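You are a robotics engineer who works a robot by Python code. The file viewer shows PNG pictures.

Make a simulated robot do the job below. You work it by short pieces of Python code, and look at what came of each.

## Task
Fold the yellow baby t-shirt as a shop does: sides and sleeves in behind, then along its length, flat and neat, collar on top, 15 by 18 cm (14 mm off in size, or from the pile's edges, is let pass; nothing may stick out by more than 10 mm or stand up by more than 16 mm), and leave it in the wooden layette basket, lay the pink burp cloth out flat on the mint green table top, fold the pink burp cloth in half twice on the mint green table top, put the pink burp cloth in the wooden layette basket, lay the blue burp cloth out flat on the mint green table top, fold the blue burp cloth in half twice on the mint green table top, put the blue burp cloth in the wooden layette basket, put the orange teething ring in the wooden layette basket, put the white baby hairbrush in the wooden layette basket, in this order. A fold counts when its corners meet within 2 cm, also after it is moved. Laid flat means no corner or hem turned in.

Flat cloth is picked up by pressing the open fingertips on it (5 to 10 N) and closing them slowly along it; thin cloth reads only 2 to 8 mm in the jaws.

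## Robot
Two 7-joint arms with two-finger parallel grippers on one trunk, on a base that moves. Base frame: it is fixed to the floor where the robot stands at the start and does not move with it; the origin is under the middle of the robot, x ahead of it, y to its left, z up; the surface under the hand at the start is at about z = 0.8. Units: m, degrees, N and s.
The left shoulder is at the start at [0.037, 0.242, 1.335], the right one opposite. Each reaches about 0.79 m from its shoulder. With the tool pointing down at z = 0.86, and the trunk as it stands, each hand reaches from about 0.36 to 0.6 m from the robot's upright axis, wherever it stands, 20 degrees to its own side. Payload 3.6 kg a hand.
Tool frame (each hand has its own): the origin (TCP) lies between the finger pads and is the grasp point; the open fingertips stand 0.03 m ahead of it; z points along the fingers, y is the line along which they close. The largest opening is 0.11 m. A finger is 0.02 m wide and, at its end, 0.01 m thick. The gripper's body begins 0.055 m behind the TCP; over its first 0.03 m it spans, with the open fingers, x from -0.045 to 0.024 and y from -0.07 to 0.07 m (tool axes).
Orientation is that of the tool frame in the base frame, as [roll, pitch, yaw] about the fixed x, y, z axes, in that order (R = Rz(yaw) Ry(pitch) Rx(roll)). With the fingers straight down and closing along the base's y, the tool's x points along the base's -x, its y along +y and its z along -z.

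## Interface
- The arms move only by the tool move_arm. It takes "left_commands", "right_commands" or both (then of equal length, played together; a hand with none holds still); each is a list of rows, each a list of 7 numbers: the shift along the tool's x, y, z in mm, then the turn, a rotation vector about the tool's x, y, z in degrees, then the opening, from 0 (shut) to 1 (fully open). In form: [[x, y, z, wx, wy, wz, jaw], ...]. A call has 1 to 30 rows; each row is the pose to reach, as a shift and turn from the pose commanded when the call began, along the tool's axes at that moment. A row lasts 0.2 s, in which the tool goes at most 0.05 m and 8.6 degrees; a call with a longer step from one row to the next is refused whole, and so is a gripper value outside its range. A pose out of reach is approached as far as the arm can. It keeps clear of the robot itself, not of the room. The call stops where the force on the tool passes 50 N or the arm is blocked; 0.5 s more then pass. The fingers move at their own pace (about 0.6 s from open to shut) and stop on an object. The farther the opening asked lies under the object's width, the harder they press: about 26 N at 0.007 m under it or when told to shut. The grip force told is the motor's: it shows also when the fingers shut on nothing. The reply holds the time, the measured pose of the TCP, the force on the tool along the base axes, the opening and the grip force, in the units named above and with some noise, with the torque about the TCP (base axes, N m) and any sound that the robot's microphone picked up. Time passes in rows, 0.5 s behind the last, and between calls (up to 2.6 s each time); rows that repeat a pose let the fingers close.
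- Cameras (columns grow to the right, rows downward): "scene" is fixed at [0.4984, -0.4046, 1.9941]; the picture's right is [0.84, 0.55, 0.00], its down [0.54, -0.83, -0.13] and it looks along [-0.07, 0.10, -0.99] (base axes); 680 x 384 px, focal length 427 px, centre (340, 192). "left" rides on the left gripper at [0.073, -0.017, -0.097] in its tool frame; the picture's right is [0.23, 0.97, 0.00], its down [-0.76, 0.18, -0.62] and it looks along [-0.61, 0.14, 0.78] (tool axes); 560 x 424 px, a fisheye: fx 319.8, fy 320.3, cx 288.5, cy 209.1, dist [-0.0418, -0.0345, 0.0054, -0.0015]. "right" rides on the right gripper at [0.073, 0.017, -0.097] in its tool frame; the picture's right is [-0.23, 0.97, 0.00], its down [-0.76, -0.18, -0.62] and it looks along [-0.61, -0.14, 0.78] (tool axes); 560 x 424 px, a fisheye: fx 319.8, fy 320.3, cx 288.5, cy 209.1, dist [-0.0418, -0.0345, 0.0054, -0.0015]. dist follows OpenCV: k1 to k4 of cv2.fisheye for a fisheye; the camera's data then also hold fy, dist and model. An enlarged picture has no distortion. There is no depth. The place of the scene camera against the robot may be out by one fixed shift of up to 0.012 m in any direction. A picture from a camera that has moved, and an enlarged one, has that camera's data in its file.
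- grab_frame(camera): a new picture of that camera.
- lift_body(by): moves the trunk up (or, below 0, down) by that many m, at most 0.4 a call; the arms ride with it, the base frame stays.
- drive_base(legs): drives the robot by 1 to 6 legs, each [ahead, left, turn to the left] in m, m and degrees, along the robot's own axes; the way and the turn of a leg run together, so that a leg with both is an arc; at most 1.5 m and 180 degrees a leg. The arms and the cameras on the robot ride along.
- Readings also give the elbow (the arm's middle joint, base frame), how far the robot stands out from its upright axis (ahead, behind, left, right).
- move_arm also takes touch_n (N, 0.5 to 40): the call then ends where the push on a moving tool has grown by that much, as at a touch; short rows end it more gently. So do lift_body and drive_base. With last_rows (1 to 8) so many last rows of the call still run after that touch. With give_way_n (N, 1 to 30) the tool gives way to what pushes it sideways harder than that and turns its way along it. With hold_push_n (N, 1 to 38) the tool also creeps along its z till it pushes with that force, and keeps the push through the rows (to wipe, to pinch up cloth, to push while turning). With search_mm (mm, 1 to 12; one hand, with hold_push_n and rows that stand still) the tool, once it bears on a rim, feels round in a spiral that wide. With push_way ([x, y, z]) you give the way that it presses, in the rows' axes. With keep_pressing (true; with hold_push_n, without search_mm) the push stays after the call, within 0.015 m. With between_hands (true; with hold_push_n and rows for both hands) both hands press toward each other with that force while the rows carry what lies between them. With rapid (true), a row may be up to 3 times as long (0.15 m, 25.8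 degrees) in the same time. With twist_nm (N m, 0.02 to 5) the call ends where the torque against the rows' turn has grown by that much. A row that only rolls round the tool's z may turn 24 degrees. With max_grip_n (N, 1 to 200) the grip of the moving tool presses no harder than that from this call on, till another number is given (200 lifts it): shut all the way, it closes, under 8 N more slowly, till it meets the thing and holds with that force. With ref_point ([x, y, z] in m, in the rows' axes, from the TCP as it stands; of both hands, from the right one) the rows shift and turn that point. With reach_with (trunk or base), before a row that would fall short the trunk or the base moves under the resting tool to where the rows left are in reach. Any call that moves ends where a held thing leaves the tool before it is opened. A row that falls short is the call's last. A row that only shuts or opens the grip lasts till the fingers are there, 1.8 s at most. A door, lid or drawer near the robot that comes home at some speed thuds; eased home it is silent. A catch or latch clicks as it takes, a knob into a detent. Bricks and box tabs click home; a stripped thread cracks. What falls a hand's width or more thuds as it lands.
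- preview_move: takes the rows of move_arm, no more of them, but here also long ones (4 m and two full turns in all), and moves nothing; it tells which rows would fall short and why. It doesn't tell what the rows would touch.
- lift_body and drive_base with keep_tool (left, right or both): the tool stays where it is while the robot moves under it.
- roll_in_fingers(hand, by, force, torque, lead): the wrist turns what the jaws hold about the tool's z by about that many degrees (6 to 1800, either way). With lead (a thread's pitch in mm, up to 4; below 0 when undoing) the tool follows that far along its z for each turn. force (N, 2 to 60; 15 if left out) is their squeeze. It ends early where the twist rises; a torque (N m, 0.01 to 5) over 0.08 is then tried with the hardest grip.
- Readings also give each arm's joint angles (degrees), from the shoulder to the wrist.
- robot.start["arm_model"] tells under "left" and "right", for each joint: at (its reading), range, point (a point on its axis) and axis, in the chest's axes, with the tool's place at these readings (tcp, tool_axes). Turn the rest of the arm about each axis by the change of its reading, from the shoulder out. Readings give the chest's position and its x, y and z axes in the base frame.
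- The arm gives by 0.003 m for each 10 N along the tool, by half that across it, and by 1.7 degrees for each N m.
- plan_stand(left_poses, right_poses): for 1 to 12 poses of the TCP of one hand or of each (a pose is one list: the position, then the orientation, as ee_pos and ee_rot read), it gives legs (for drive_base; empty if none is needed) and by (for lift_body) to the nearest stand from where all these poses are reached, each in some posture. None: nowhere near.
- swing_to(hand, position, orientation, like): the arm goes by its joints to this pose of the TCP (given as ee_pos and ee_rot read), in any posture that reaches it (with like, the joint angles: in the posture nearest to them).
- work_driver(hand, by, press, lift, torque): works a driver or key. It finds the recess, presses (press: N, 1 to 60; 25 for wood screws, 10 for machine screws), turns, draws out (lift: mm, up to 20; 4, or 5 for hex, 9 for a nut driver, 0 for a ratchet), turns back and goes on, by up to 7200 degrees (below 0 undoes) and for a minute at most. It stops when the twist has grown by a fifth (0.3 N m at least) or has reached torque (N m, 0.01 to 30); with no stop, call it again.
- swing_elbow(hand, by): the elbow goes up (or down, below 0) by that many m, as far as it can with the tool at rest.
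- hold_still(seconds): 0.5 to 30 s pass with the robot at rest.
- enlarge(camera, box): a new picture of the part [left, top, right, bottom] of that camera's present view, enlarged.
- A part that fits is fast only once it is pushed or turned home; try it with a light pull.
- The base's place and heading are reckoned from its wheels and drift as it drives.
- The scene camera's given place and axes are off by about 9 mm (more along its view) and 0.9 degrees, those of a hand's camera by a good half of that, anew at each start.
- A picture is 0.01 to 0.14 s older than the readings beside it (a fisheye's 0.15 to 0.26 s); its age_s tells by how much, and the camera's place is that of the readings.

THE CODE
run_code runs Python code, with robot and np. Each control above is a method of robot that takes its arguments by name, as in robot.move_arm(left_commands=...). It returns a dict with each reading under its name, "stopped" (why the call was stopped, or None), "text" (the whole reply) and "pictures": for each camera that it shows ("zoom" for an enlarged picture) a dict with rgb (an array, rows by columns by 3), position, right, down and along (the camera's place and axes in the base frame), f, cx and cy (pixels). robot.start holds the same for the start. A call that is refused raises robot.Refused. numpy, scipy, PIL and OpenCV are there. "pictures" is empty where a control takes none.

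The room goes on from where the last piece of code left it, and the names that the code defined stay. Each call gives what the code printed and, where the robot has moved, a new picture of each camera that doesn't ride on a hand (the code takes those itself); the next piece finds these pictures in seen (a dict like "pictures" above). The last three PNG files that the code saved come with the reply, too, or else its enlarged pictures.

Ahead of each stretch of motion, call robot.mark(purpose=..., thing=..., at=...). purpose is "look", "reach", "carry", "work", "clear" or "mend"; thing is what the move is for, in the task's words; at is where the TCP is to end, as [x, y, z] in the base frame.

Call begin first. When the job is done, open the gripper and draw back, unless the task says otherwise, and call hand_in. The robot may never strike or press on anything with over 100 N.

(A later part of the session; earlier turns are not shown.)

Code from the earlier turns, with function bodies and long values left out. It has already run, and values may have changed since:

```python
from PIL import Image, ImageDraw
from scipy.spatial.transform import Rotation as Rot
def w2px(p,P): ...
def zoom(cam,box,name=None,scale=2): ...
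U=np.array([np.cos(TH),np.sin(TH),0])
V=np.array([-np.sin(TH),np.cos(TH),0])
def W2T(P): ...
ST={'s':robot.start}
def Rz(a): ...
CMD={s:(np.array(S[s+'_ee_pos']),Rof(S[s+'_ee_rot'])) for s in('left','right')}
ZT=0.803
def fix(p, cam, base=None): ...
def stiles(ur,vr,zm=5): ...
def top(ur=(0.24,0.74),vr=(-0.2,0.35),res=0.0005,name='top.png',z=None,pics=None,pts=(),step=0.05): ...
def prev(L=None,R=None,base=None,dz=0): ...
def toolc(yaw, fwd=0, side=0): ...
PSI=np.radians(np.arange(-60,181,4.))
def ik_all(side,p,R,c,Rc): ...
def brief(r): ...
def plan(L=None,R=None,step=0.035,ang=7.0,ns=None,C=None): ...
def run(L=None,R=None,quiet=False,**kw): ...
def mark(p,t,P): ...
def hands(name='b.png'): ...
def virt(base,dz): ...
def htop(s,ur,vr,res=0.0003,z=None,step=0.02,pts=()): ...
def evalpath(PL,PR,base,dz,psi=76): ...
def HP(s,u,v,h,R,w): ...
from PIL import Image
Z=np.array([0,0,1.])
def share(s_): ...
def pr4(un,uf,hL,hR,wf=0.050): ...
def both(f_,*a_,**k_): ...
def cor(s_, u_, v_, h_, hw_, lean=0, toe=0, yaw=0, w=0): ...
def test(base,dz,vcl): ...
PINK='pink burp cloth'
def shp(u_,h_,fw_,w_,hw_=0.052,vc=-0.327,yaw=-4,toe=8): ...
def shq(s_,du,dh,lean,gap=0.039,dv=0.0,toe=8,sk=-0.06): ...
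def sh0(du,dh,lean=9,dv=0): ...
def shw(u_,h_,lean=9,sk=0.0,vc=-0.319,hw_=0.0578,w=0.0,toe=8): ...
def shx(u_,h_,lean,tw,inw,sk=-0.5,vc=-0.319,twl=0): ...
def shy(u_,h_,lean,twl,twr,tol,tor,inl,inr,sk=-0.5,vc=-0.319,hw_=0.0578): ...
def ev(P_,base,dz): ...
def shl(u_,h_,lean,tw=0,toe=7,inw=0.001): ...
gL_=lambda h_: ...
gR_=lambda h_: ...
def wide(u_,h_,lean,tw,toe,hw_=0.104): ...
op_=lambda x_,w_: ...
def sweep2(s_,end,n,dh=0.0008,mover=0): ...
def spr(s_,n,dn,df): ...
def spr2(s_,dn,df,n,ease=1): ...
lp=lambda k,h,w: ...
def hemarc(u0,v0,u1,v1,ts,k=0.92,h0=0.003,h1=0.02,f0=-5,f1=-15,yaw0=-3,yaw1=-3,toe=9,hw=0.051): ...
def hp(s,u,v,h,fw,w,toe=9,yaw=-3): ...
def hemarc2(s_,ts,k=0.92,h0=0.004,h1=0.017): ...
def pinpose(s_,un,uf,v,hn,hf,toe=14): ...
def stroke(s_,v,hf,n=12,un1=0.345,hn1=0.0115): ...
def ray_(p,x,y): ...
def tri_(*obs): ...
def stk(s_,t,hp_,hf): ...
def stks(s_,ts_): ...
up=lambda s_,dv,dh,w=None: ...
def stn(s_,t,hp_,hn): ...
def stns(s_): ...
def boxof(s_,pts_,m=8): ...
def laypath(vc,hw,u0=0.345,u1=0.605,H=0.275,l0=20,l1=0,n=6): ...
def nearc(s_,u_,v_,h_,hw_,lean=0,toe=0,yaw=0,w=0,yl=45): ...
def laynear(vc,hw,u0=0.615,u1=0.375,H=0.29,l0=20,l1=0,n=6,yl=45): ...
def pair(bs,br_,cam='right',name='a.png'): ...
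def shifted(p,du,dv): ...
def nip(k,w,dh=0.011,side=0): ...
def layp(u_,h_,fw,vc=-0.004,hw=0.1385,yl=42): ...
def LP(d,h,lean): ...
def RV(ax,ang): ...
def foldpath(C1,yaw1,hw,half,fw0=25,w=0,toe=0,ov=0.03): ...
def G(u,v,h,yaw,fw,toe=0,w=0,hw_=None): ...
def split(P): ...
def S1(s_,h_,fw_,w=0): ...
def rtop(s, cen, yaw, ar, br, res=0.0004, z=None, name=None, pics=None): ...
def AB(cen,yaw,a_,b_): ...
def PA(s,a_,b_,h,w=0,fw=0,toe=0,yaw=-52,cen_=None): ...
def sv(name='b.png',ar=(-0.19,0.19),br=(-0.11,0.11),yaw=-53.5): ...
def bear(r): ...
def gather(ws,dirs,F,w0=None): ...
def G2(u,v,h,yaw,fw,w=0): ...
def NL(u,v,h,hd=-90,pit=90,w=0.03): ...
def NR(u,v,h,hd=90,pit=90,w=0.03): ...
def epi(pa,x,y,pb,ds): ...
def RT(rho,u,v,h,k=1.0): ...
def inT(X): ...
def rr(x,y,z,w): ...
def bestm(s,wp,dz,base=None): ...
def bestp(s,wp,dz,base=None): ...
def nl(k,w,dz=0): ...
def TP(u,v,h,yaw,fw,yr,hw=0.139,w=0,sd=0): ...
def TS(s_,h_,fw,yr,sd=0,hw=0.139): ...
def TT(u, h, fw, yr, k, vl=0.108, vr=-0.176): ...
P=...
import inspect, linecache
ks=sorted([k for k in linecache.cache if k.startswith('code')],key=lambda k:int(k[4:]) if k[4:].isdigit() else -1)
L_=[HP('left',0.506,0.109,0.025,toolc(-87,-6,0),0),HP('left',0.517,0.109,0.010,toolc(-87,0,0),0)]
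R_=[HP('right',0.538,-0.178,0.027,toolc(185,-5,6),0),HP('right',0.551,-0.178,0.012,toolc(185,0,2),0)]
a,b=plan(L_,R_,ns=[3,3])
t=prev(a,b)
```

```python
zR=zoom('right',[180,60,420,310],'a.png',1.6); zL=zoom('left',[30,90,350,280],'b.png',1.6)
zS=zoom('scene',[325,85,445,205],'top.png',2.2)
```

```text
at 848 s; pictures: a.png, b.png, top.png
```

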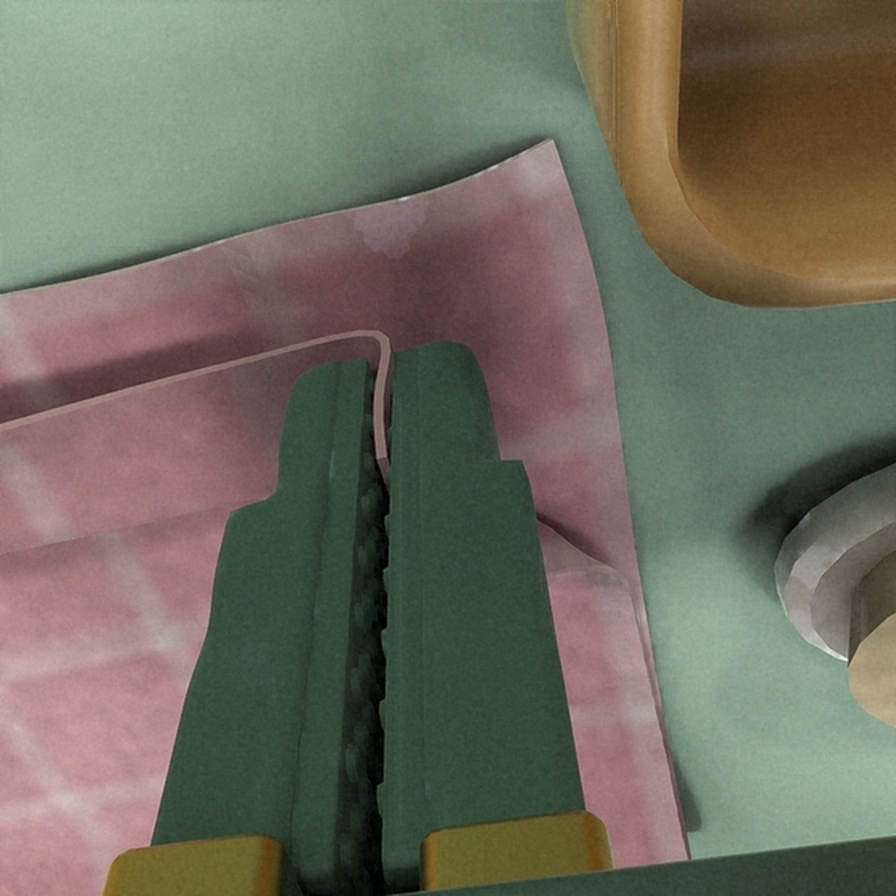

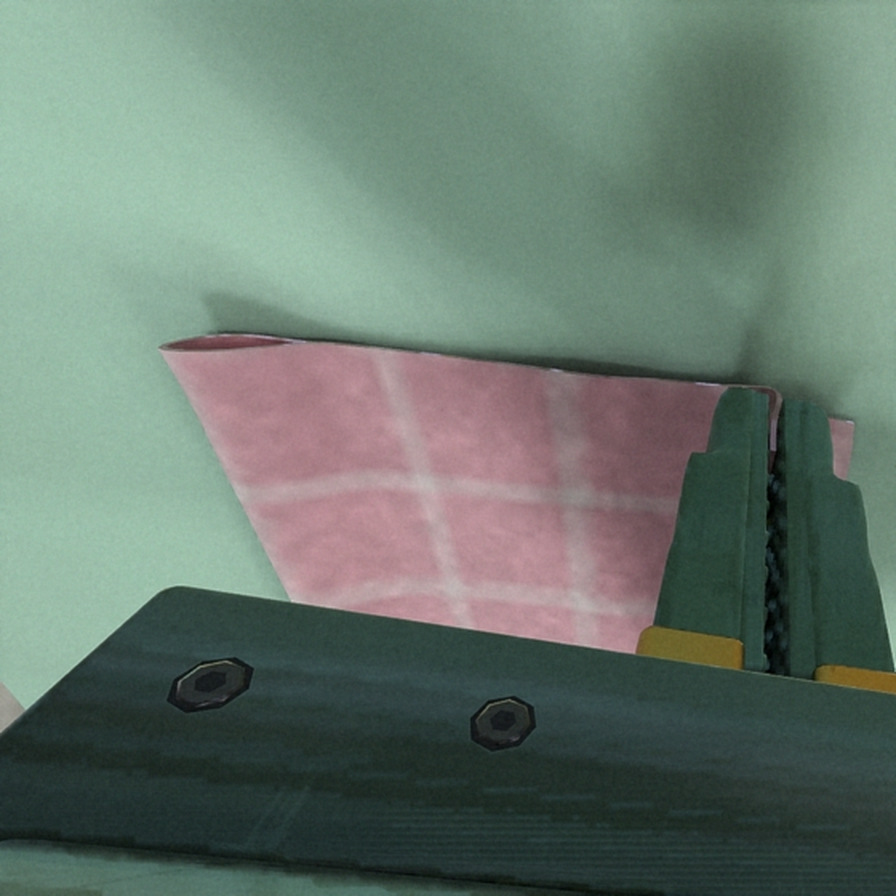

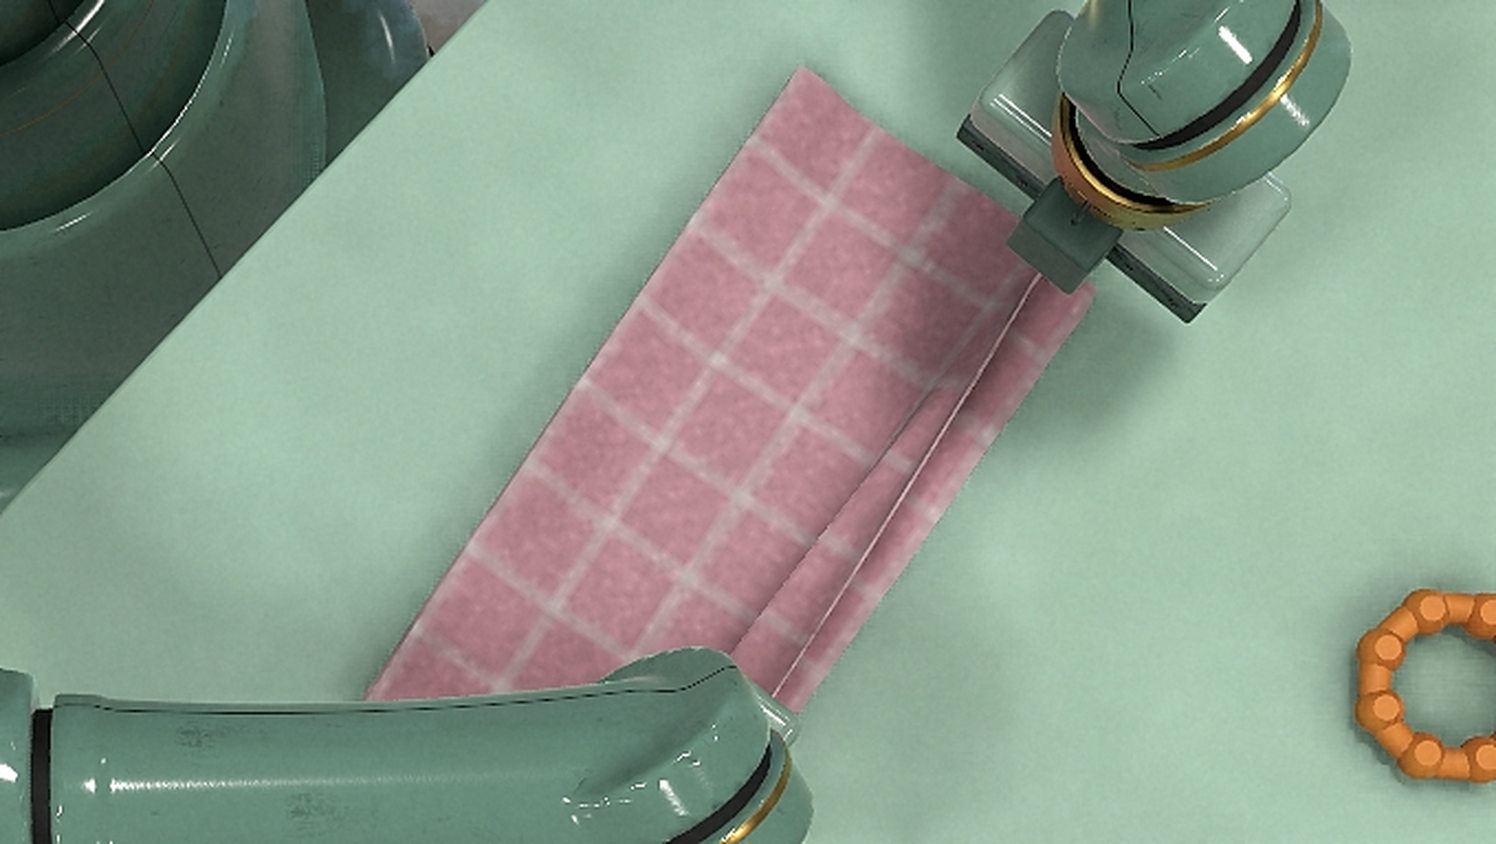

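```python
L_=[HP('left',0.517,0.107,0.010,toolc(-87,0,0),0)]
R_=[HP('right',0.547,-0.172,0.012,toolc(185,0,2),0)]
a,b=plan(L_,R_,ns=[2])
mark('work',PINK,a[-1][0]); run(a,b); P_=hands()
zR=zoom('right',[180,60,420,310],'a.png',1.3); top((0.35,0.62),(-0.24,0.18),0.0005,'top.png',step=0.02,pics=stiles((0.35,0.62),(-0.24,0.18),5))
```

```text
t 848.9 stopped: None
 left: tip uvh [0.5174 0.108  0.0058] F [0.0, -0.4, 0.0] w 0.0019 g 26.3 q [  58   28  -63   82   92 -111   -5] elbow [0.3  0.3  1.04]
 right: tip uvh [ 0.5475 -0.174   0.0087] F [-1.1, -0.1, 0.8] w 0.0019 g 25.9 q [  66   16  -70   67   93 -104 -106] elbow [ 0.33 -0.37  1.06]
 base [-0.    -0.065] -0.6 chest z 1.2143
  ["left joints allow a turn about the tool's z of: [160.0, -170.0]", "right joints allow a turn about the tool's z of: [280.0, -60.0]"]
at 849 s; pictures: scene, b.png, a.png, top.png
```

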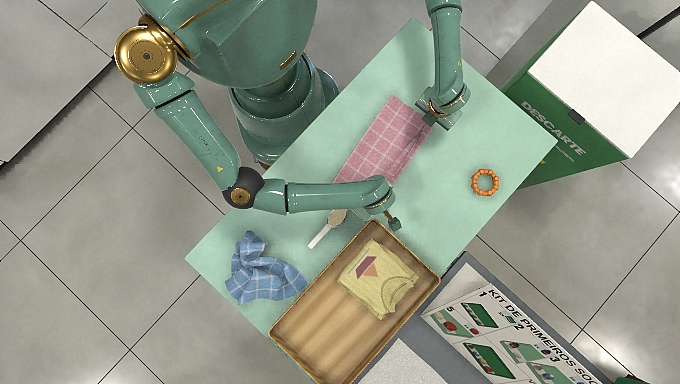

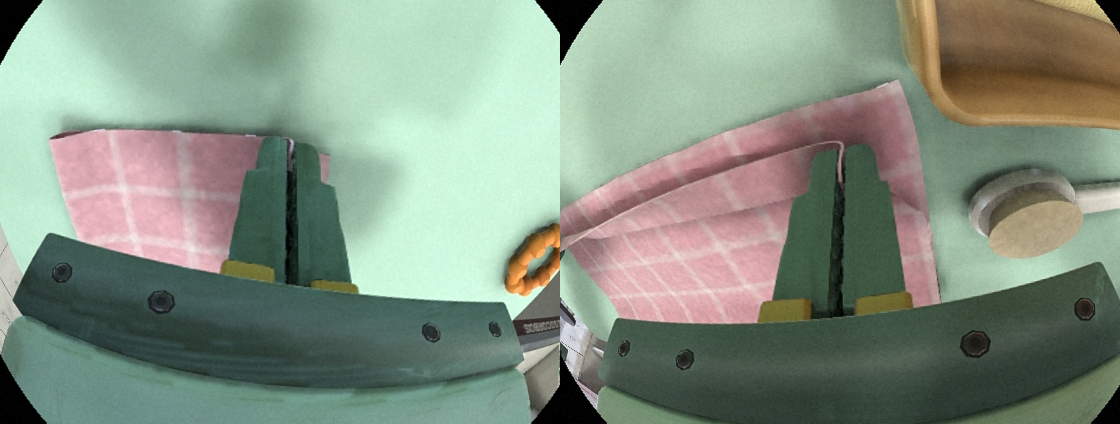

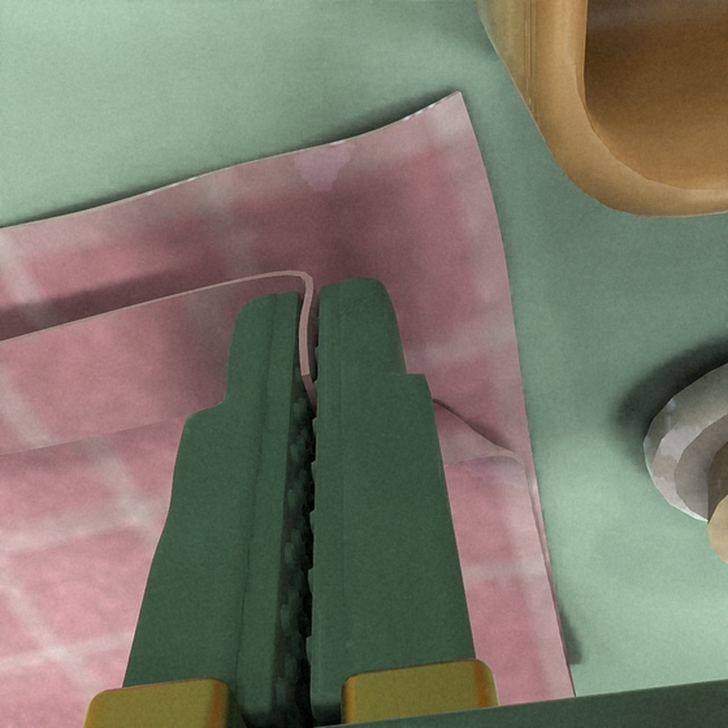

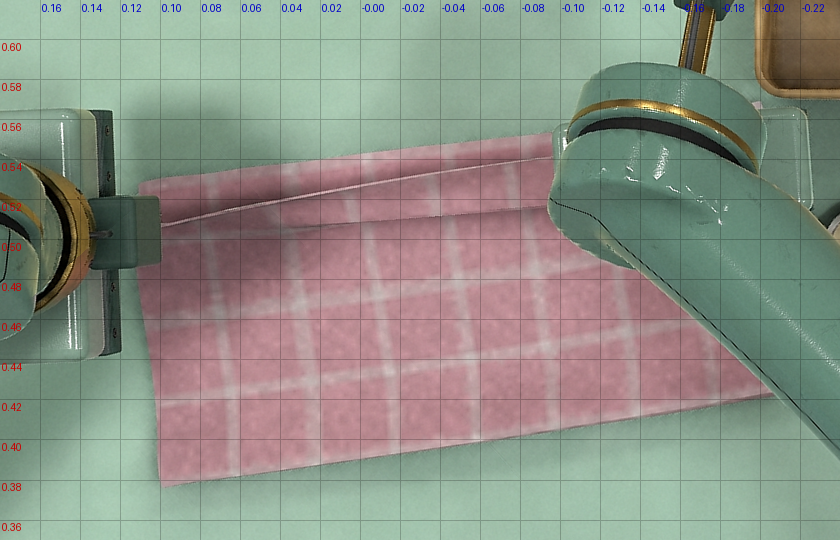

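```python
A_=htop('left',(0.46,0.60),(0.06,0.16),0.0002,step=0.01); B_=htop('right',(0.46,0.60),(-0.25,-0.11),0.0002,step=0.01)
Image.fromarray(np.hstack([A_,B_])).save('a.png')
M_=np.stack([U,V,Z],1)
def ear(s,C,psi,gam,beta,d,w=0,h0=0.003,along='hem',dep=0.018,off=0.008,du=0,dh=0,pit=0,dv=0):
    # pose that holds the corner C (as it will lie) bent up by beta about a line across the corner; far hem, strip turned by psi
    sg=1 if s=='right' else -1; Q=Rz(psi); eu=Q[:,0]; ev_=Q[:,1]*sg; C3=np.array([C[0],C[1],h0])
    z,x=(ev_,eu) if along=='hem' else (-eu,None)
    if along=='hem': t=C3+dep*ev_-off*eu; p0=C3+d*ev_; a=np.cos(np.radians(gam))*eu+np.sin(np.radians(gam))*ev_
    else: x=ev_; t=C3-dep*eu+off*ev_; p0=C3-d*eu; a=np.cos(np.radians(gam))*ev_+np.sin(np.radians(gam))*eu
    R=np.stack([x,np.cross(z,x),z],1); Q_=Rot.from_rotvec(a*np.radians(beta)).as_matrix()
    if (Q_@(C3-p0))[2]<0: Q_=Q_.T
    t=p0+Q_@(t-p0)+du*eu+dv*Q[:,1]+[0,0,dh]; R=Rot.from_rotvec(-Q[:,1]*np.radians(pit)).as_matrix()@Q_@R
    return HP(s,t[0],t[1],t[2],M_@R,w)
def desc(P):
    p,R=P[:2]; t=W2T(p+0.03*R[:,2])-[0,0,ZT]; return np.round(t,4),np.round(M_.T@R[:,0],2),np.round(M_.T@R[:,2],2)
CL=(0.535,0.115); CR=(0.580,-0.196)
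eL=ear('left',CL,8.3,5,75,0.026,along='side'); eR=ear('right',CR,8.3,35,75,0.05)
print(desc(eL),desc(CMD['left'])); print(desc(eR),desc(CMD['right'])); print(ev([[eL,eR]],None,0))
def bodypts(P,w=0):
    p,R=P[:2]; pts=[(x,y,-0.055) for x in(-0.045,0.024) for y in(-0.07,0.07)]+[(x,y*(w/2+0.01),0.03) for x in(-0.01,0.01) for y in(-1,1)]+[(x,y*(w/2+0.022),-0.02) for x in(-0.01,0.01) for y in(-1,1)]
    return np.round([W2T(p+R@np.array(q))-[0,0,ZT] for q in pts],3)
print(bodypts(eR,0.02))
```

```text
(array([0.5131, 0.1032, 0.0052]), array([ 0.21, -0.97, -0.08]), array([-0.27,  0.03, -0.96])) (array([0.5174, 0.108 , 0.0058]), array([-0.05,  1.  , -0.  ]), array([-0., -0., -1.]))
(array([ 0.5585, -0.1677,  0.0204]), array([0.7 , 0.45, 0.55]), array([ 0.27,  0.55, -0.79])) (array([ 0.5475, -0.174 ,  0.0087]), array([ 1.  ,  0.08, -0.  ]), array([-0.  ,  0.03, -1.  ]))
(-3.0, 0.176, 61.0, 0.308)
[[ 0.458 -0.185  0.081]
 [ 0.55  -0.284  0.045]
 [ 0.506 -0.154  0.119]
 [ 0.598 -0.253  0.083]
 [ 0.538 -0.158  0.02 ]
 [ 0.565 -0.186  0.01 ]
 [ 0.552 -0.149  0.031]
 [ 0.579 -0.177  0.021]
 [ 0.517 -0.177  0.063]
 [ 0.559 -0.222  0.046]
 [ 0.531 -0.168  0.074]
 [ 0.573 -0.213  0.057]]
at 849 s; pictures: a.png
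```

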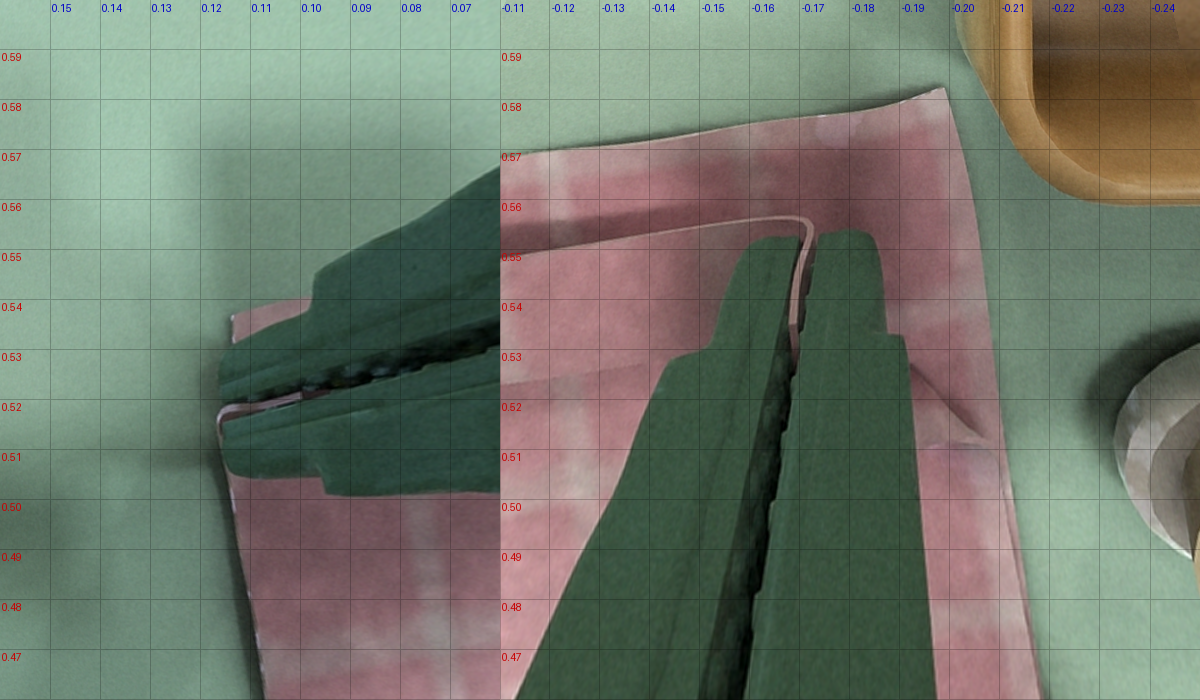

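```python
P_={s:robot.grab_frame(camera=s)['pictures'][s] for s in('left','right')}
ZZ={s:fix(zoom(s,[288-45,165-45,288+45,165+45]),s,P_[s]) for s in('left','right')}
def padview(s,y=0.0,xr=(-0.02,0.03),zr=(-0.015,0.045),res=0.0001):
    p,R=CMD[s]; X,Z_=np.meshgrid(np.arange(xr[0],xr[1],res),np.arange(zr[1],zr[0],-res))
    return X,Z_
ims=[]
for s in('left','right'):
    im=Image.fromarray(ZZ[s]['rgb']).resize((700,700),Image.LANCZOS); k=700/ZZ[s]['rgb'].shape[1]; d=ImageDraw.Draw(im); p,R=CMD[s]
    for x,col in((0.010,(255,255,0)),(0.014,(0,255,255))):
        for zz in np.arange(0.03,-0.006,-0.005):
            q=w2px(ZZ[s],(p+R@np.array([x,0.0 ,zz]))[None])[0]*k; o=60 if x<0.012 else -90
            d.line([q[0]+o,q[1],q[0]+o+25,q[1]],fill=col); d.text((q[0]+o+28,q[1]-5),'%d'%round((0.03-zz)*1000),fill=col); d.ellipse([q[0]-1,q[1]-1,q[0]+1,q[1]+1],fill=col)
    ims.append(np.array(im))
Image.fromarray(np.hstack(ims)).save('a.png')
```

```text
at 849 s; pictures: a.png
```

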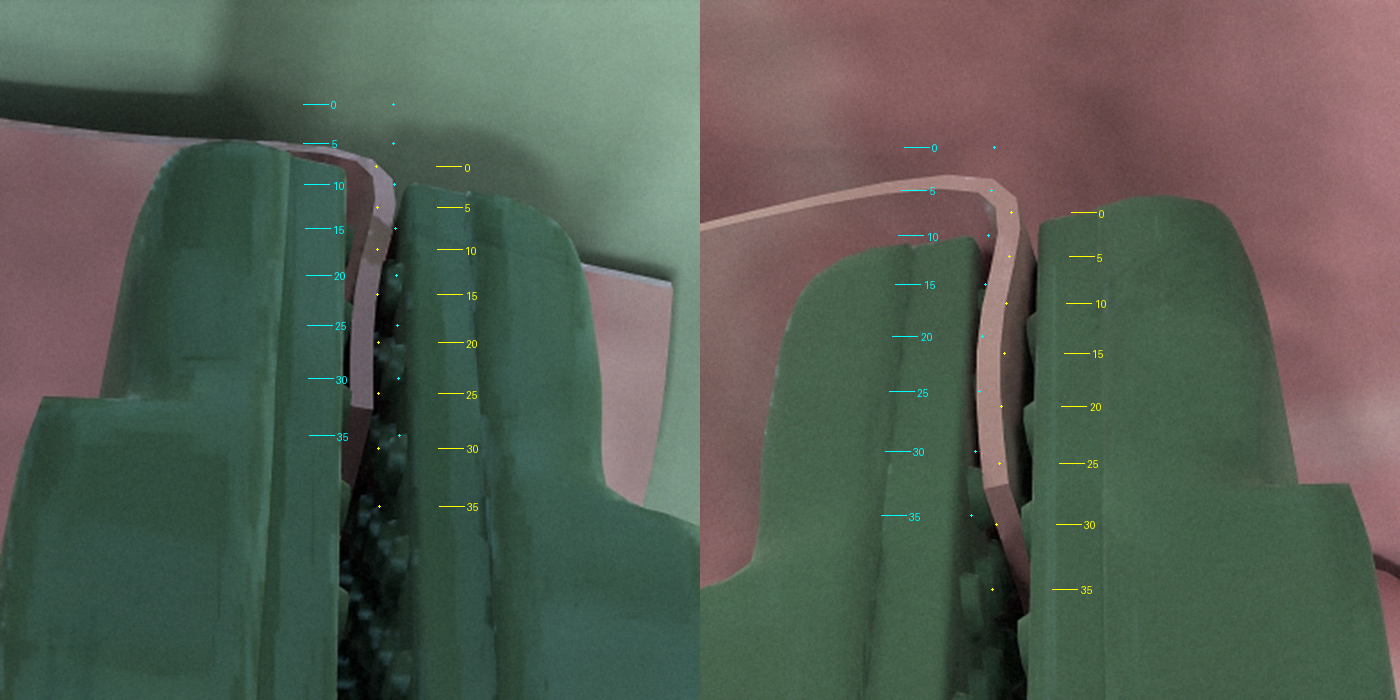

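```python
def ear(s,C,psi,gam,beta,d,w=0,h0=0.003,along='hem',dep=0.023,off=0.009,du=0,dh=0,pit=0,dv=0):
    sg=1 if s=='right' else -1; Q=Rz(psi); eu=Q[:,0]; ev_=Q[:,1]*sg; C3=np.array([C[0],C[1],h0])
    if along=='hem': z,x=ev_,eu; t=C3+dep*ev_-off*eu; p0=C3+d*ev_; a=np.cos(np.radians(gam))*eu+np.sin(np.radians(gam))*ev_
    else: z,x=-eu,-ev_; t=C3-dep*eu+off*ev_; p0=C3-d*eu; a=np.cos(np.radians(gam))*ev_+np.sin(np.radians(gam))*eu
    R=np.stack([x,np.cross(z,x),z],1); Q_=Rot.from_rotvec(a*np.radians(beta)).as_matrix()
    if (Q_@(C3-p0))[2]<0: Q_=Q_.T
    t=p0+Q_@(t-p0)+du*eu+dv*Q[:,1]+[0,0,dh]; R=Rot.from_rotvec(-Q[:,1]*np.radians(pit)).as_matrix()@Q_@R
    return HP(s,t[0],t[1],t[2],M_@R,w)
CL=(0.533,0.113); CR=(0.578,-0.199)
def E2(du,dh,pl=0,pr=0,dv=0,gam=35,be=78): return [ear('left',CL,8.3,5,75,0.034,along='side',du=du,dh=dh,pit=pl),ear('right',CR,8.3,gam,be,0.052,du=du,dh=dh,pit=pr,dv=dv)]
F_=E2(0,0); print(desc(F_[0]),desc(F_[1])); print(bodypts(F_[1],0.02))
P=[E2(-0.018,0.055,8,0,-0.004,gam=20),E2(-0.056,0.11,14,5,-0.006),E2(-0.104,0.134,18,10,-0.006),E2(-0.124,0.108,16,10,-0.006),E2(-0.092,0.086,10,10,-0.005),E2(-0.054,0.058,5,8,-0.004),E2(-0.022,0.028,2,4,-0.002)]
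a,b=plan(*split(P),ns=[4,3,3,2,2,3,3]); t=prev(a,b); print(t,evalpath(a,b,None,0),ev([F_],None,0))
print([round(float(np.linalg.norm(x[0]+0.03*x[1][:,2]-y[0]-0.03*y[1][:,2])),3) for x,y in zip(a,b)])
print([desc(x[0])[0] for x in P]); print([desc(x[1])[0] for x in P])
```

```text
(array([0.5042, 0.099 , 0.008 ]), array([-0.21,  0.97,  0.08]), array([-0.27,  0.03, -0.96])) (array([ 0.5557, -0.1668,  0.0177]), array([0.68, 0.48, 0.56]), array([ 0.3 ,  0.52, -0.8 ]))
[[ 0.453 -0.182  0.075]
 [ 0.547 -0.282  0.046]
 [ 0.499 -0.15   0.114]
 [ 0.593 -0.249  0.085]
 [ 0.535 -0.157  0.016]
 [ 0.562 -0.186  0.008]
 [ 0.549 -0.148  0.027]
 [ 0.576 -0.176  0.019]
 [ 0.512 -0.175  0.059]
 [ 0.555 -0.22   0.045]
 [ 0.526 -0.165  0.07 ]
 [ 0.569 -0.211  0.057]]
every row is in reach (13, np.float64(0.154), 76, np.float64(0.146)) (10.0, 0.193, 65.0, 0.302)
[0.28, 0.276, 0.273, 0.269, 0.272, 0.274, 0.277, 0.277, 0.277, 0.277, 0.277, 0.277, 0.276, 0.276, 0.276, 0.275, 0.275, 0.274, 0.274, 0.273]
[array([0.4864, 0.0964, 0.063 ]), array([0.4488, 0.091 , 0.118 ]), array([0.4013, 0.084 , 0.142 ]), array([0.3815, 0.0811, 0.116 ]), array([0.4132, 0.0858, 0.094 ]), array([0.4508, 0.0912, 0.066 ]), array([0.4824, 0.0959, 0.036 ])]
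[array([ 0.5395, -0.1672,  0.0781]), array([ 0.5011, -0.1808,  0.1277]), array([ 0.4536, -0.1878,  0.1517]), array([ 0.4338, -0.1907,  0.1257]), array([ 0.4654, -0.1851,  0.1037]), array([ 0.5028, -0.1786,  0.0757]), array([ 0.5342, -0.172 ,  0.0457])]
at 849 s; pictures: scene
```

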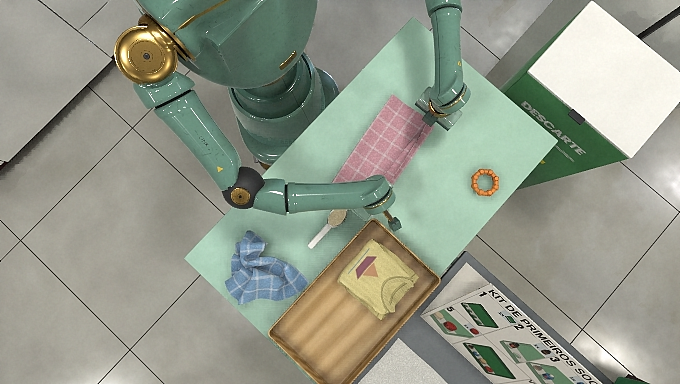

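```python
mark('mend',PINK,a[-1][0]); run(a,b); P_=hands()
top((0.35,0.62),(-0.24,0.18),0.0005,'top.png',step=0.02,pics=stiles((0.35,0.62),(-0.24,0.18),5))
A_=htop('left',(0.36,0.60),(0.05,0.15),0.0003,step=0.02); B_=htop('right',(0.36,0.60),(-0.25,-0.11),0.0003,step=0.02)
Image.fromarray(np.hstack([A_,B_])).save('a.png')
```

```text
t 853.6 stopped: None
 left: tip uvh [0.4821 0.0958 0.0355] F [-0.1, 0.1, 0.2] w 0.0019 g 25.9 q [  65   26  -68   79  114 -126   16] elbow [0.32 0.29 1.07]
 right: tip uvh [ 0.5339 -0.1713  0.046 ] F [-2.1, 0.1, 2.5] w 0.0019 g 25.9 q [  46   38  -54   98   76  -64 -159] elbow [ 0.24 -0.48  1.02]
 base [-0.    -0.065] -0.6 chest z 1.2151
  ["left joints allow a turn about the tool's z of: [200.0, -170.0]", "right joints allow a turn about the tool's z of: [350.0, -10.0]"]
at 854 s; pictures: scene, b.png, top.png, a.png
```

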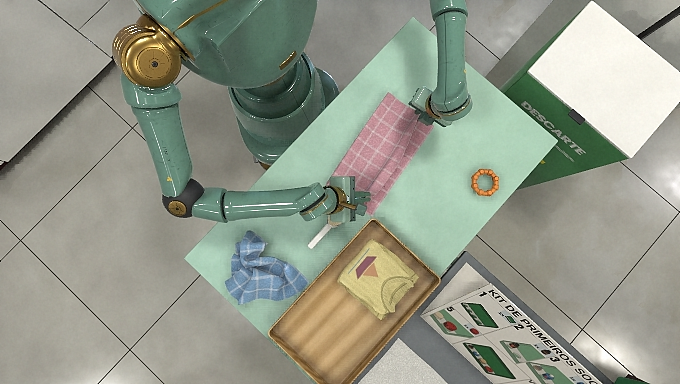

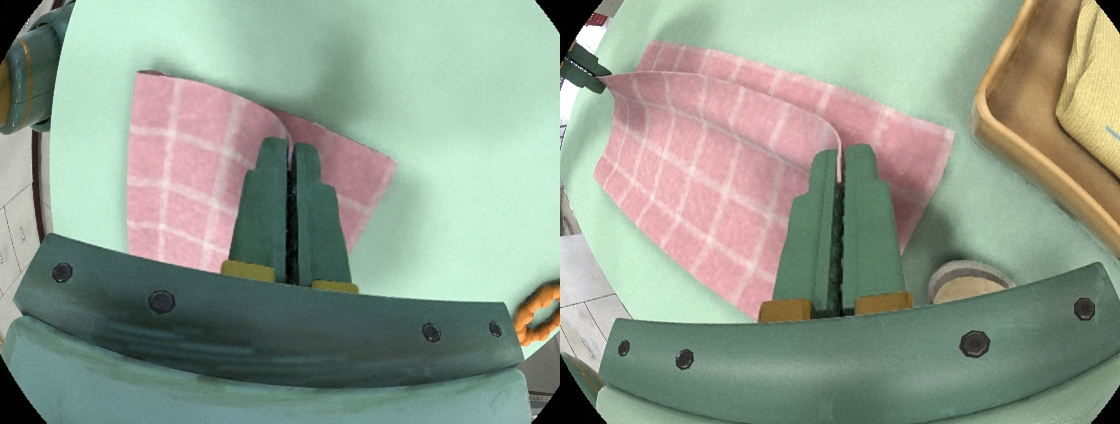

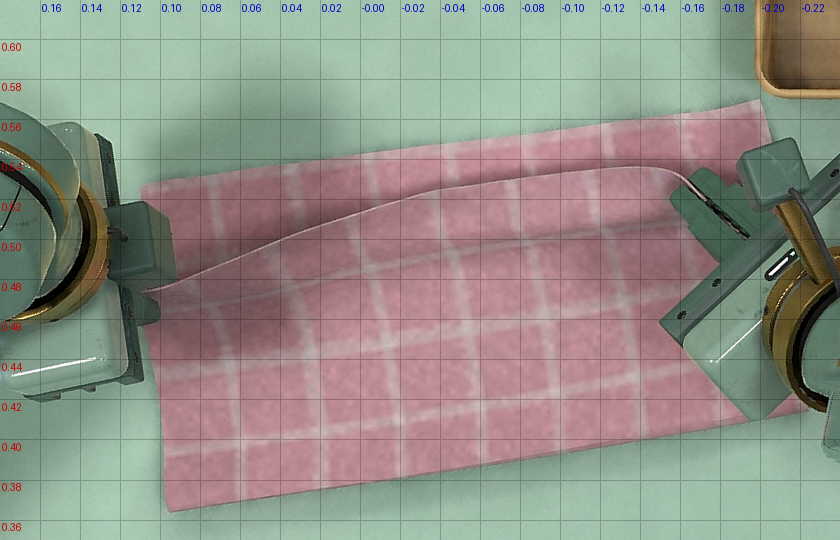

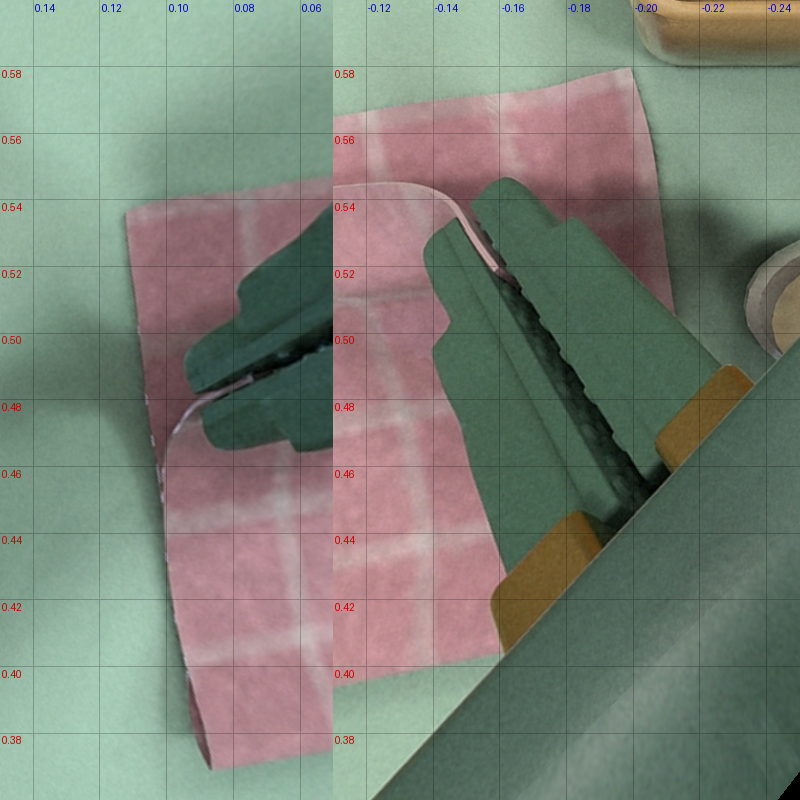

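```python
CL=(0.534,0.113); CR=(0.576,-0.199)
F_=E2(0,0)
a,b=plan(*split([E2(-0.008,0.012,1,2,-0.001),F_]),ns=[2,2])
mark('work',PINK,a[-1][0]); run(a,b); P_=hands()
top((0.35,0.62),(-0.24,0.18),0.0005,'top.png',step=0.02,pics=stiles((0.35,0.62),(-0.24,0.18),5))
A_=htop('left',(0.36,0.60),(0.05,0.15),0.0003,step=0.02); B_=htop('right',(0.36,0.60),(-0.25,-0.11),0.0003,step=0.02)
Image.fromarray(np.hstack([A_,B_])).save('a.png')
```

```text
t 854.9 stopped: None
 left: tip uvh [0.505  0.0984 0.0085] F [-0.4, 0.1, 0.3] w 0.0019 g 25.9 q [  64   20  -66   64  109 -124    6] elbow [0.33 0.26 1.06]
 right: tip uvh [ 0.5533 -0.1673  0.0176] F [-1.8, -0.2, 2.3] w 0.0019 g 26.2 q [  48   32  -56   87   81  -65 -164] elbow [ 0.26 -0.46  1.02]
 base [-0.    -0.065] -0.6 chest z 1.215
  ["left joints allow a turn about the tool's z of: [180.0, -170.0]", "right joints allow a turn about the tool's z of: [340.0, -10.0]"]
at 855 s; pictures: scene, b.png, top.png, a.png
```

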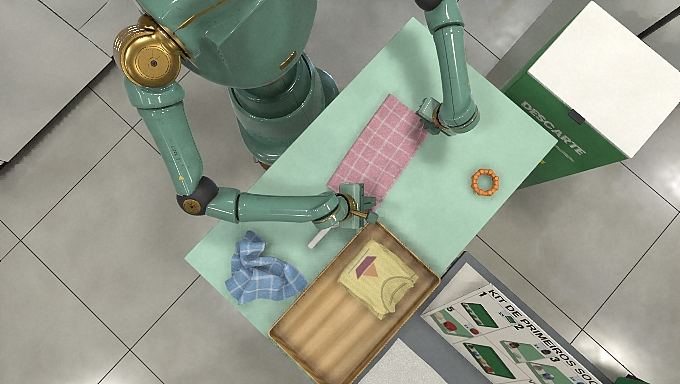

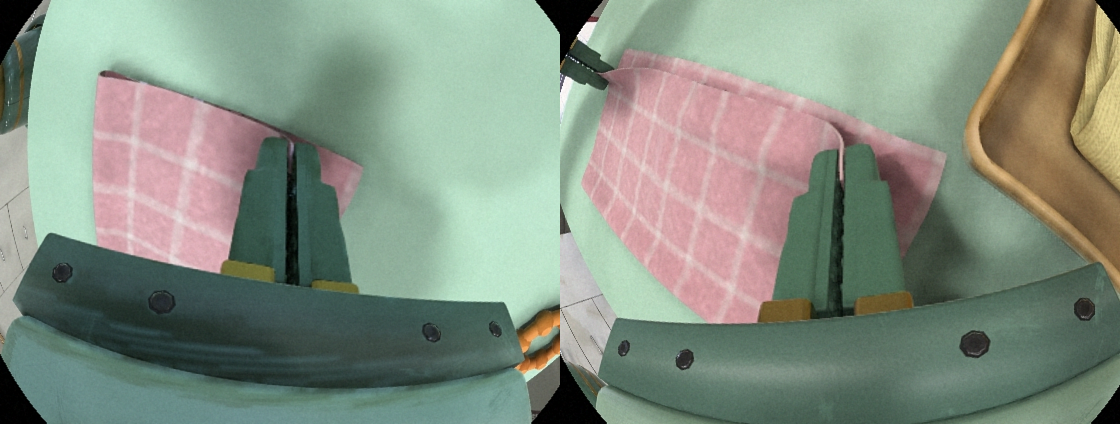

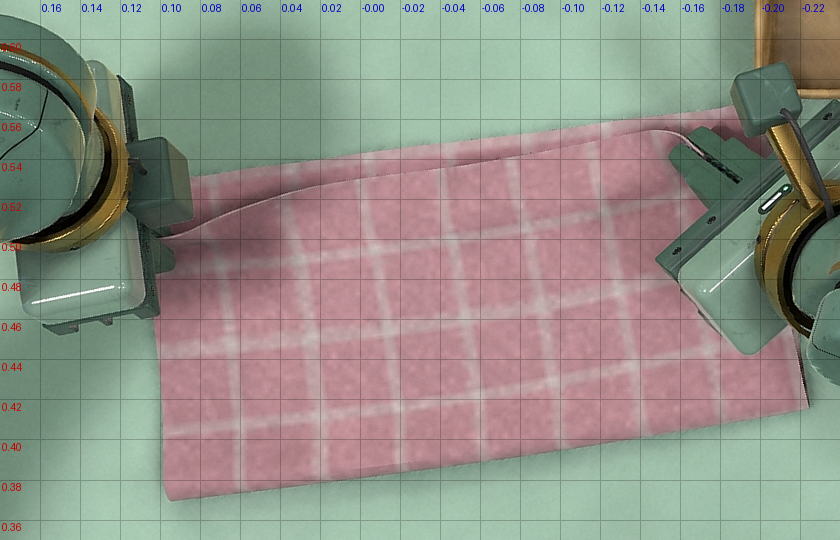

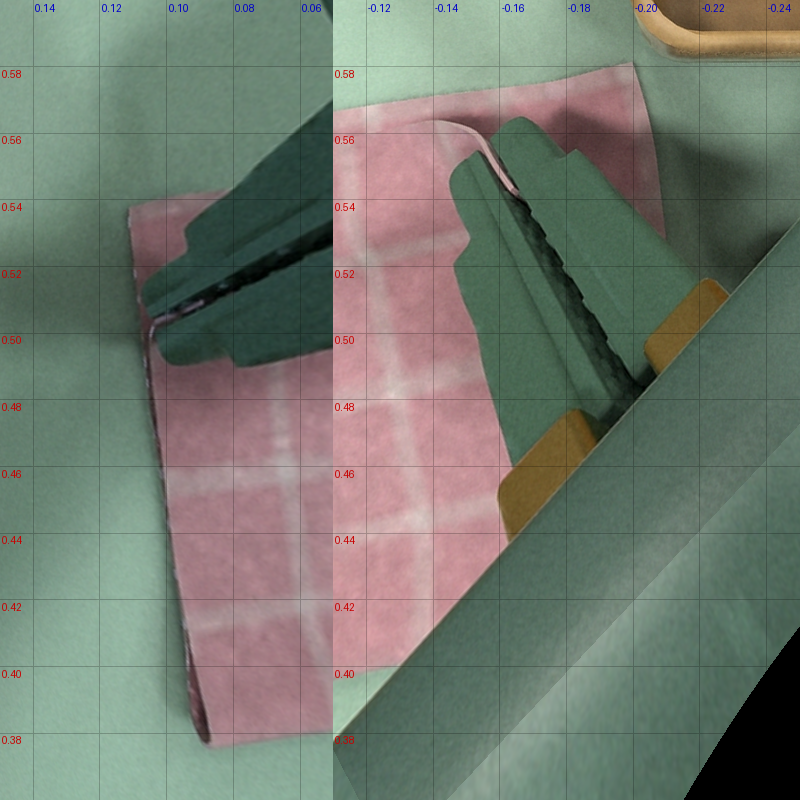

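```python
ks=sorted([k for k in linecache.cache if k.startswith('code') and k[4:].isdigit()],key=lambda k:int(k[4:]))
cen=(0.481,-0.056)
def F2(a_,h,yaw,fw=0,w=0,toe=5,hw_=0.063,b_=0):
    q=AB(cen,yaw,a_,b_); return G(q[0],q[1],h,yaw,fw,toe,w,hw_)
for yaw in(98,-82):
  for toe in(3,6):
    for base,dz in((None,0),(None,-0.08),(None,0.06)):
        print(yaw,toe,dz,'pinch',ev([F2(0,0.002,yaw,toe=toe)],base,dz),'up',ev([F2(0,0.16,yaw,toe=toe)],base,dz),'back',ev([F2(0.04,0.15,yaw,15,toe=toe),F2(-0.12,0.012,yaw,15,toe=toe)],base,dz),'fwd',ev([F2(-0.04,0.15,yaw,-15,toe=toe),F2(0.12,0.012,yaw,-15,toe=toe)],base,dz))
```

```text
98 3 0 pinch (14.0, -0.022, 36.0, 0.152) up (21.0, -0.009, 56.0, 0.133) back (-4.0, -0.04, 38.0, 0.133) fwd (-99.0, 0.0, 0.0, 0.0)
98 3 -0.08 pinch (23.0, -0.004, 60.0, 0.13) up (24.0, 0.003, 64.0, 0.102) back (2.0, -0.027, 59.0, 0.104) fwd (-99.0, 0.0, 0.0, 0.0)
98 3 0.06 pinch (-99.0, 0.0, 0.0, 0.0) up (17.0, -0.021, 44.0, 0.149) back (-99.0, 0.0, 0.0, 0.0) fwd (-99.0, 0.0, 0.0, 0.0)
98 6 0 pinch (8.0, -0.02, 24.0, 0.146) up (19.0, -0.001, 50.0, 0.127) back (-3.0, -0.035, 42.0, 0.127) fwd (-99.0, 0.0, 0.0, 0.0)
98 6 -0.08 pinch (21.0, 0.006, 54.0, 0.125) up (22.0, 0.015, 59.0, 0.097) back (3.0, -0.019, 61.0, 0.098) fwd (-99.0, 0.0, 0.0, 0.0)
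98 6 0.06 pinch (-99.0, 0.0, 0.0, 0.0) up (13.0, -0.018, 36.0, 0.143) back (-99.0, 0.0, 0.0, 0.0) fwd (-99.0, 0.0, 0.0, 0.0)
-82 3 0 pinch (24.0, 0.011, 50.0, 0.152) up (30.0, 0.022, 65.0, 0.132) back (1.0, 0.003, 56.0, 0.136) fwd (-99.0, 0.0, 0.0, 0.0)
-82 3 -0.08 pinch (31.0, 0.024, 69.0, 0.13) up (31.0, 0.025, 72.0, 0.102) back (4.0, 0.013, 71.0, 0.106) fwd (-99.0, 0.0, 0.0, 0.0)
-82 3 0.06 pinch (-99.0, 0.0, 0.0, 0.0) up (27.0, 0.012, 56.0, 0.149) back (-5.0, -0.005, 35.0, 0.152) fwd (-99.0, 0.0, 0.0, 0.0)
-82 6 0 pinch (22.0, 0.023, 44.0, 0.146) up (29.0, 0.035, 61.0, 0.127) back (2.0, 0.018, 60.0, 0.13) fwd (-99.0, 0.0, 0.0, 0.0)
-82 6 -0.08 pinch (30.0, 0.039, 65.0, 0.125) up (29.0, 0.045, 69.0, 0.097) back (4.0, 0.028, 73.0, 0.101) fwd (-99.0, 0.0, 0.0, 0.0)
-82 6 0.06 pinch (-99.0, 0.0, 0.0, 0.0) up (25.0, 0.025, 50.0, 0.143) back (-3.0, 0.007, 41.0, 0.146) fwd (-99.0, 0.0, 0.0, 0.0)
at 855 s; pictures: none, as the robot has not moved
```

```python
def F3(c,a_,h,yaw,fw=0,w=0,toe=5,hw_=0.063):
    q=AB(c,yaw,a_,0); return G(q[0],q[1],h,yaw,fw,toe,w,hw_)
for yaw in(-70,-60,-50):
  for c in((0.52,-0.09),(0.52,-0.05),(0.50,-0.07)):
    print(yaw,c,[(dz,ev([F3(c,0.03,0.16,yaw,15),F3(c,-0.06,0.1,yaw,18),F3(c,-0.135,0.012,yaw,12)],None,dz)) for dz in(0,-0.06)])
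def relx(s,back,w,up=0,d=(0,0)):
    p,R=CMD[s]; return (p-R[:,2]*back+Z*up+d[0]*U+d[1]*V,R,w/0.11)
HV=F2(0.004,0.03,-82,w=0.06,toe=5)
WL=[relx('left',0.003,0.016,d=(0.005,0)),relx('left',0.03,0.022,0.008,d=(0.012,0)),HP('left',0.54,0.07,0.07,toolc(-115,-6,-2),0.04),HP('left',0.548,0.0,0.065,toolc(-148,-4,0),0.05),HV[0]]
WR=[relx('right',0.003,0.016),relx('right',0.035,0.02,0.005),HP('right',0.49,-0.19,0.10,toolc(170,10,10),0.04),HP('right',0.43,-0.16,0.09,toolc(90,5,3),0.05),HV[1]]
a,b=plan(WL,WR,ang=8,step=0.035); print(len(a),prev(a,b),evalpath(a,b,None,0))
```

```text
-70 (0.52, -0.09) [(0, (14.0, 0.037, 52.0, 0.148)), (-0.06, (15.0, 0.04, 60.0, 0.131))]
-70 (0.52, -0.05) [(0, (5.0, 0.031, 59.0, 0.154)), (-0.06, (7.0, 0.039, 66.0, 0.135))]
-70 (0.5, -0.07) [(0, (10.0, 0.039, 65.0, 0.132)), (-0.06, (11.0, 0.04, 71.0, 0.113))]
-60 (0.52, -0.09) [(0, (20.0, 0.04, 59.0, 0.127)), (-0.06, (20.0, 0.04, 66.0, 0.112))]
-60 (0.52, -0.05) [(0, (12.0, 0.04, 65.0, 0.135)), (-0.06, (13.0, 0.04, 72.0, 0.12))]
-60 (0.5, -0.07) [(0, (16.0, 0.04, 70.0, 0.111)), (-0.06, (16.0, 0.04, 76.0, 0.096))]
-50 (0.52, -0.09) [(0, (25.0, 0.04, 66.0, 0.11)), (-0.06, (25.0, 0.04, 72.0, 0.091))]
-50 (0.52, -0.05) [(0, (18.0, 0.04, 71.0, 0.119)), (-0.06, (18.0, 0.04, 77.0, 0.101))]
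-50 (0.5, -0.07) [(0, (22.0, 0.04, 75.0, 0.095)), (-0.06, (21.0, 0.04, 81.0, 0.076))]
32 REFUSED the rows must be a list of 1 to 30 entries (11, np.float64(0.022), 50, np.float64(0.145))
at 855 s; pictures: none, as the robot has not moved
```

```python
a,b=plan(WL,WR,ang=8,step=0.035,ns=[1,2,7,10,10]); t=prev(a,b); print(len(a),t,evalpath(a,b,None,0))
if t.startswith('every'):
    mark('clear',PINK,a[2][0]); run(a[:3],b[:3],quiet=True) if False else None
    mark('reach',PINK,a[-1][0]); run(a,b); P_=hands('a.png'); sv('b.png',yaw=-82)
```

```text
30 right hand would fall short: row 27, 28, 29, 30 (row 27: joint 3, 7 at its end (1 is at the shoulder); short by 0.004 m and 121.0 degrees; another posture of the arm reaches the last pose; with reach_with the robot looks for a place from which the rows are in reach) (11, np.float64(0.022), 50, np.float64(0.145))
at 855 s; pictures: scene
```

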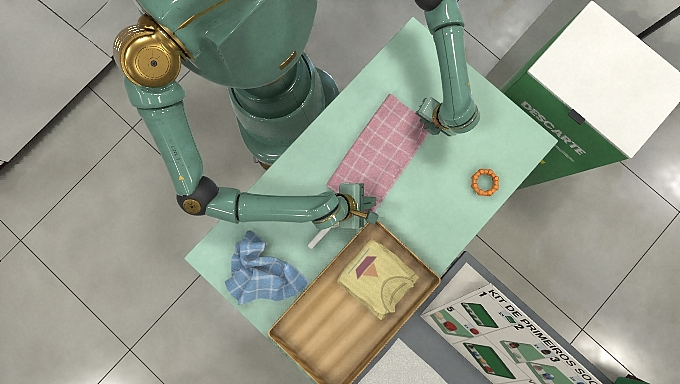

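```python
_,c,Rc=virt(None,0); i=np.argmin(abs(np.degrees(PSI)-76))
for k in range(0,30,2):
    q,E=ik_all('right',b[k][0],b[k][1],c,Rc); print(k,desc(b[k])[0],np.round(q[0,i]))
print([ (j['range']) for j in robot.start['arm_model']['right']['joints']] if 'joints' in robot.start['arm_model']['right'] else robot.start['arm_model']['right'].keys())
for n in(20,24,26,27,28): print(n,prev(None,b[:n]))
```

```text
0 [ 0.5524 -0.1688  0.02  ] [  60.   37.  -74.   87.   85.  -53. -162.]
2 [ 0.5428 -0.1854  0.0507] [  60.   42.  -72.   94.   87.  -57. -159.]
4 [ 0.5288 -0.1869  0.0635] [  63.   42.  -73.  100.   83.  -67. -132.]
6 [ 0.5139 -0.1883  0.0765] [  66.   41.  -74.  104.   84.  -79. -109.]
8 [ 0.4982 -0.1895  0.0897] [ 69.  38. -74. 106.  90. -91. -87.]
10 [ 0.4843 -0.1871  0.0955] [ 70.  37. -75. 107.  94. -99. -67.]
12 [ 0.4726 -0.1813  0.0935] [  70.   36.  -76.  108.   94. -102.  -46.]
14 [ 0.4607 -0.1755  0.0915] [  70.   34.  -77.  110.   95. -105.  -26.]
16 [ 0.4485 -0.1694  0.0895] [  71.   33.  -77.  110.   97. -108.   -6.]
18 [ 0.4362 -0.1632  0.0875] [  71.   32.  -78.  111.   99. -111.   13.]
20 [ 0.429  -0.1509  0.0805] [  70.   29.  -79.  110.   99. -111.   31.]
22 [ 0.4269 -0.1326  0.0685] [  70.   26.  -81.  108.   97. -110.   49.]
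24 [ 0.4248 -0.1144  0.0565] [  69.   22.  -83.  105.   95. -109.   66.]
26 [ 0.4226 -0.0961  0.0445] [  69.   19.  -85.  102.   93. -109.   83.]
28 [ 0.4203 -0.0779  0.0325] [  69.   15.  -86.   99.   92. -107.  100.]
dict_keys(['at', 'range', 'point', 'axis', 'slides', 'tcp', 'tool_axes'])
20 every row is in reach
24 every row is in reach
26 every row is in reach
27 right hand would fall short: row 27 (row 27: joint 3, 7 at its end (1 is at the shoulder); short by 0.004 m and 121.0 degrees; another posture of the arm reaches the last pose; with reach_with the robot looks for a place from which the rows are in reach)
28 right hand would fall short: row 27, 28 (row 27: joint 3, 7 at its end (1 is at the shoulder); short by 0.004 m and 121.0 degrees; another posture of the arm reaches the last pose; with reach_with the robot looks for a place from which the rows are in reach)
at 855 s; pictures: scene
```

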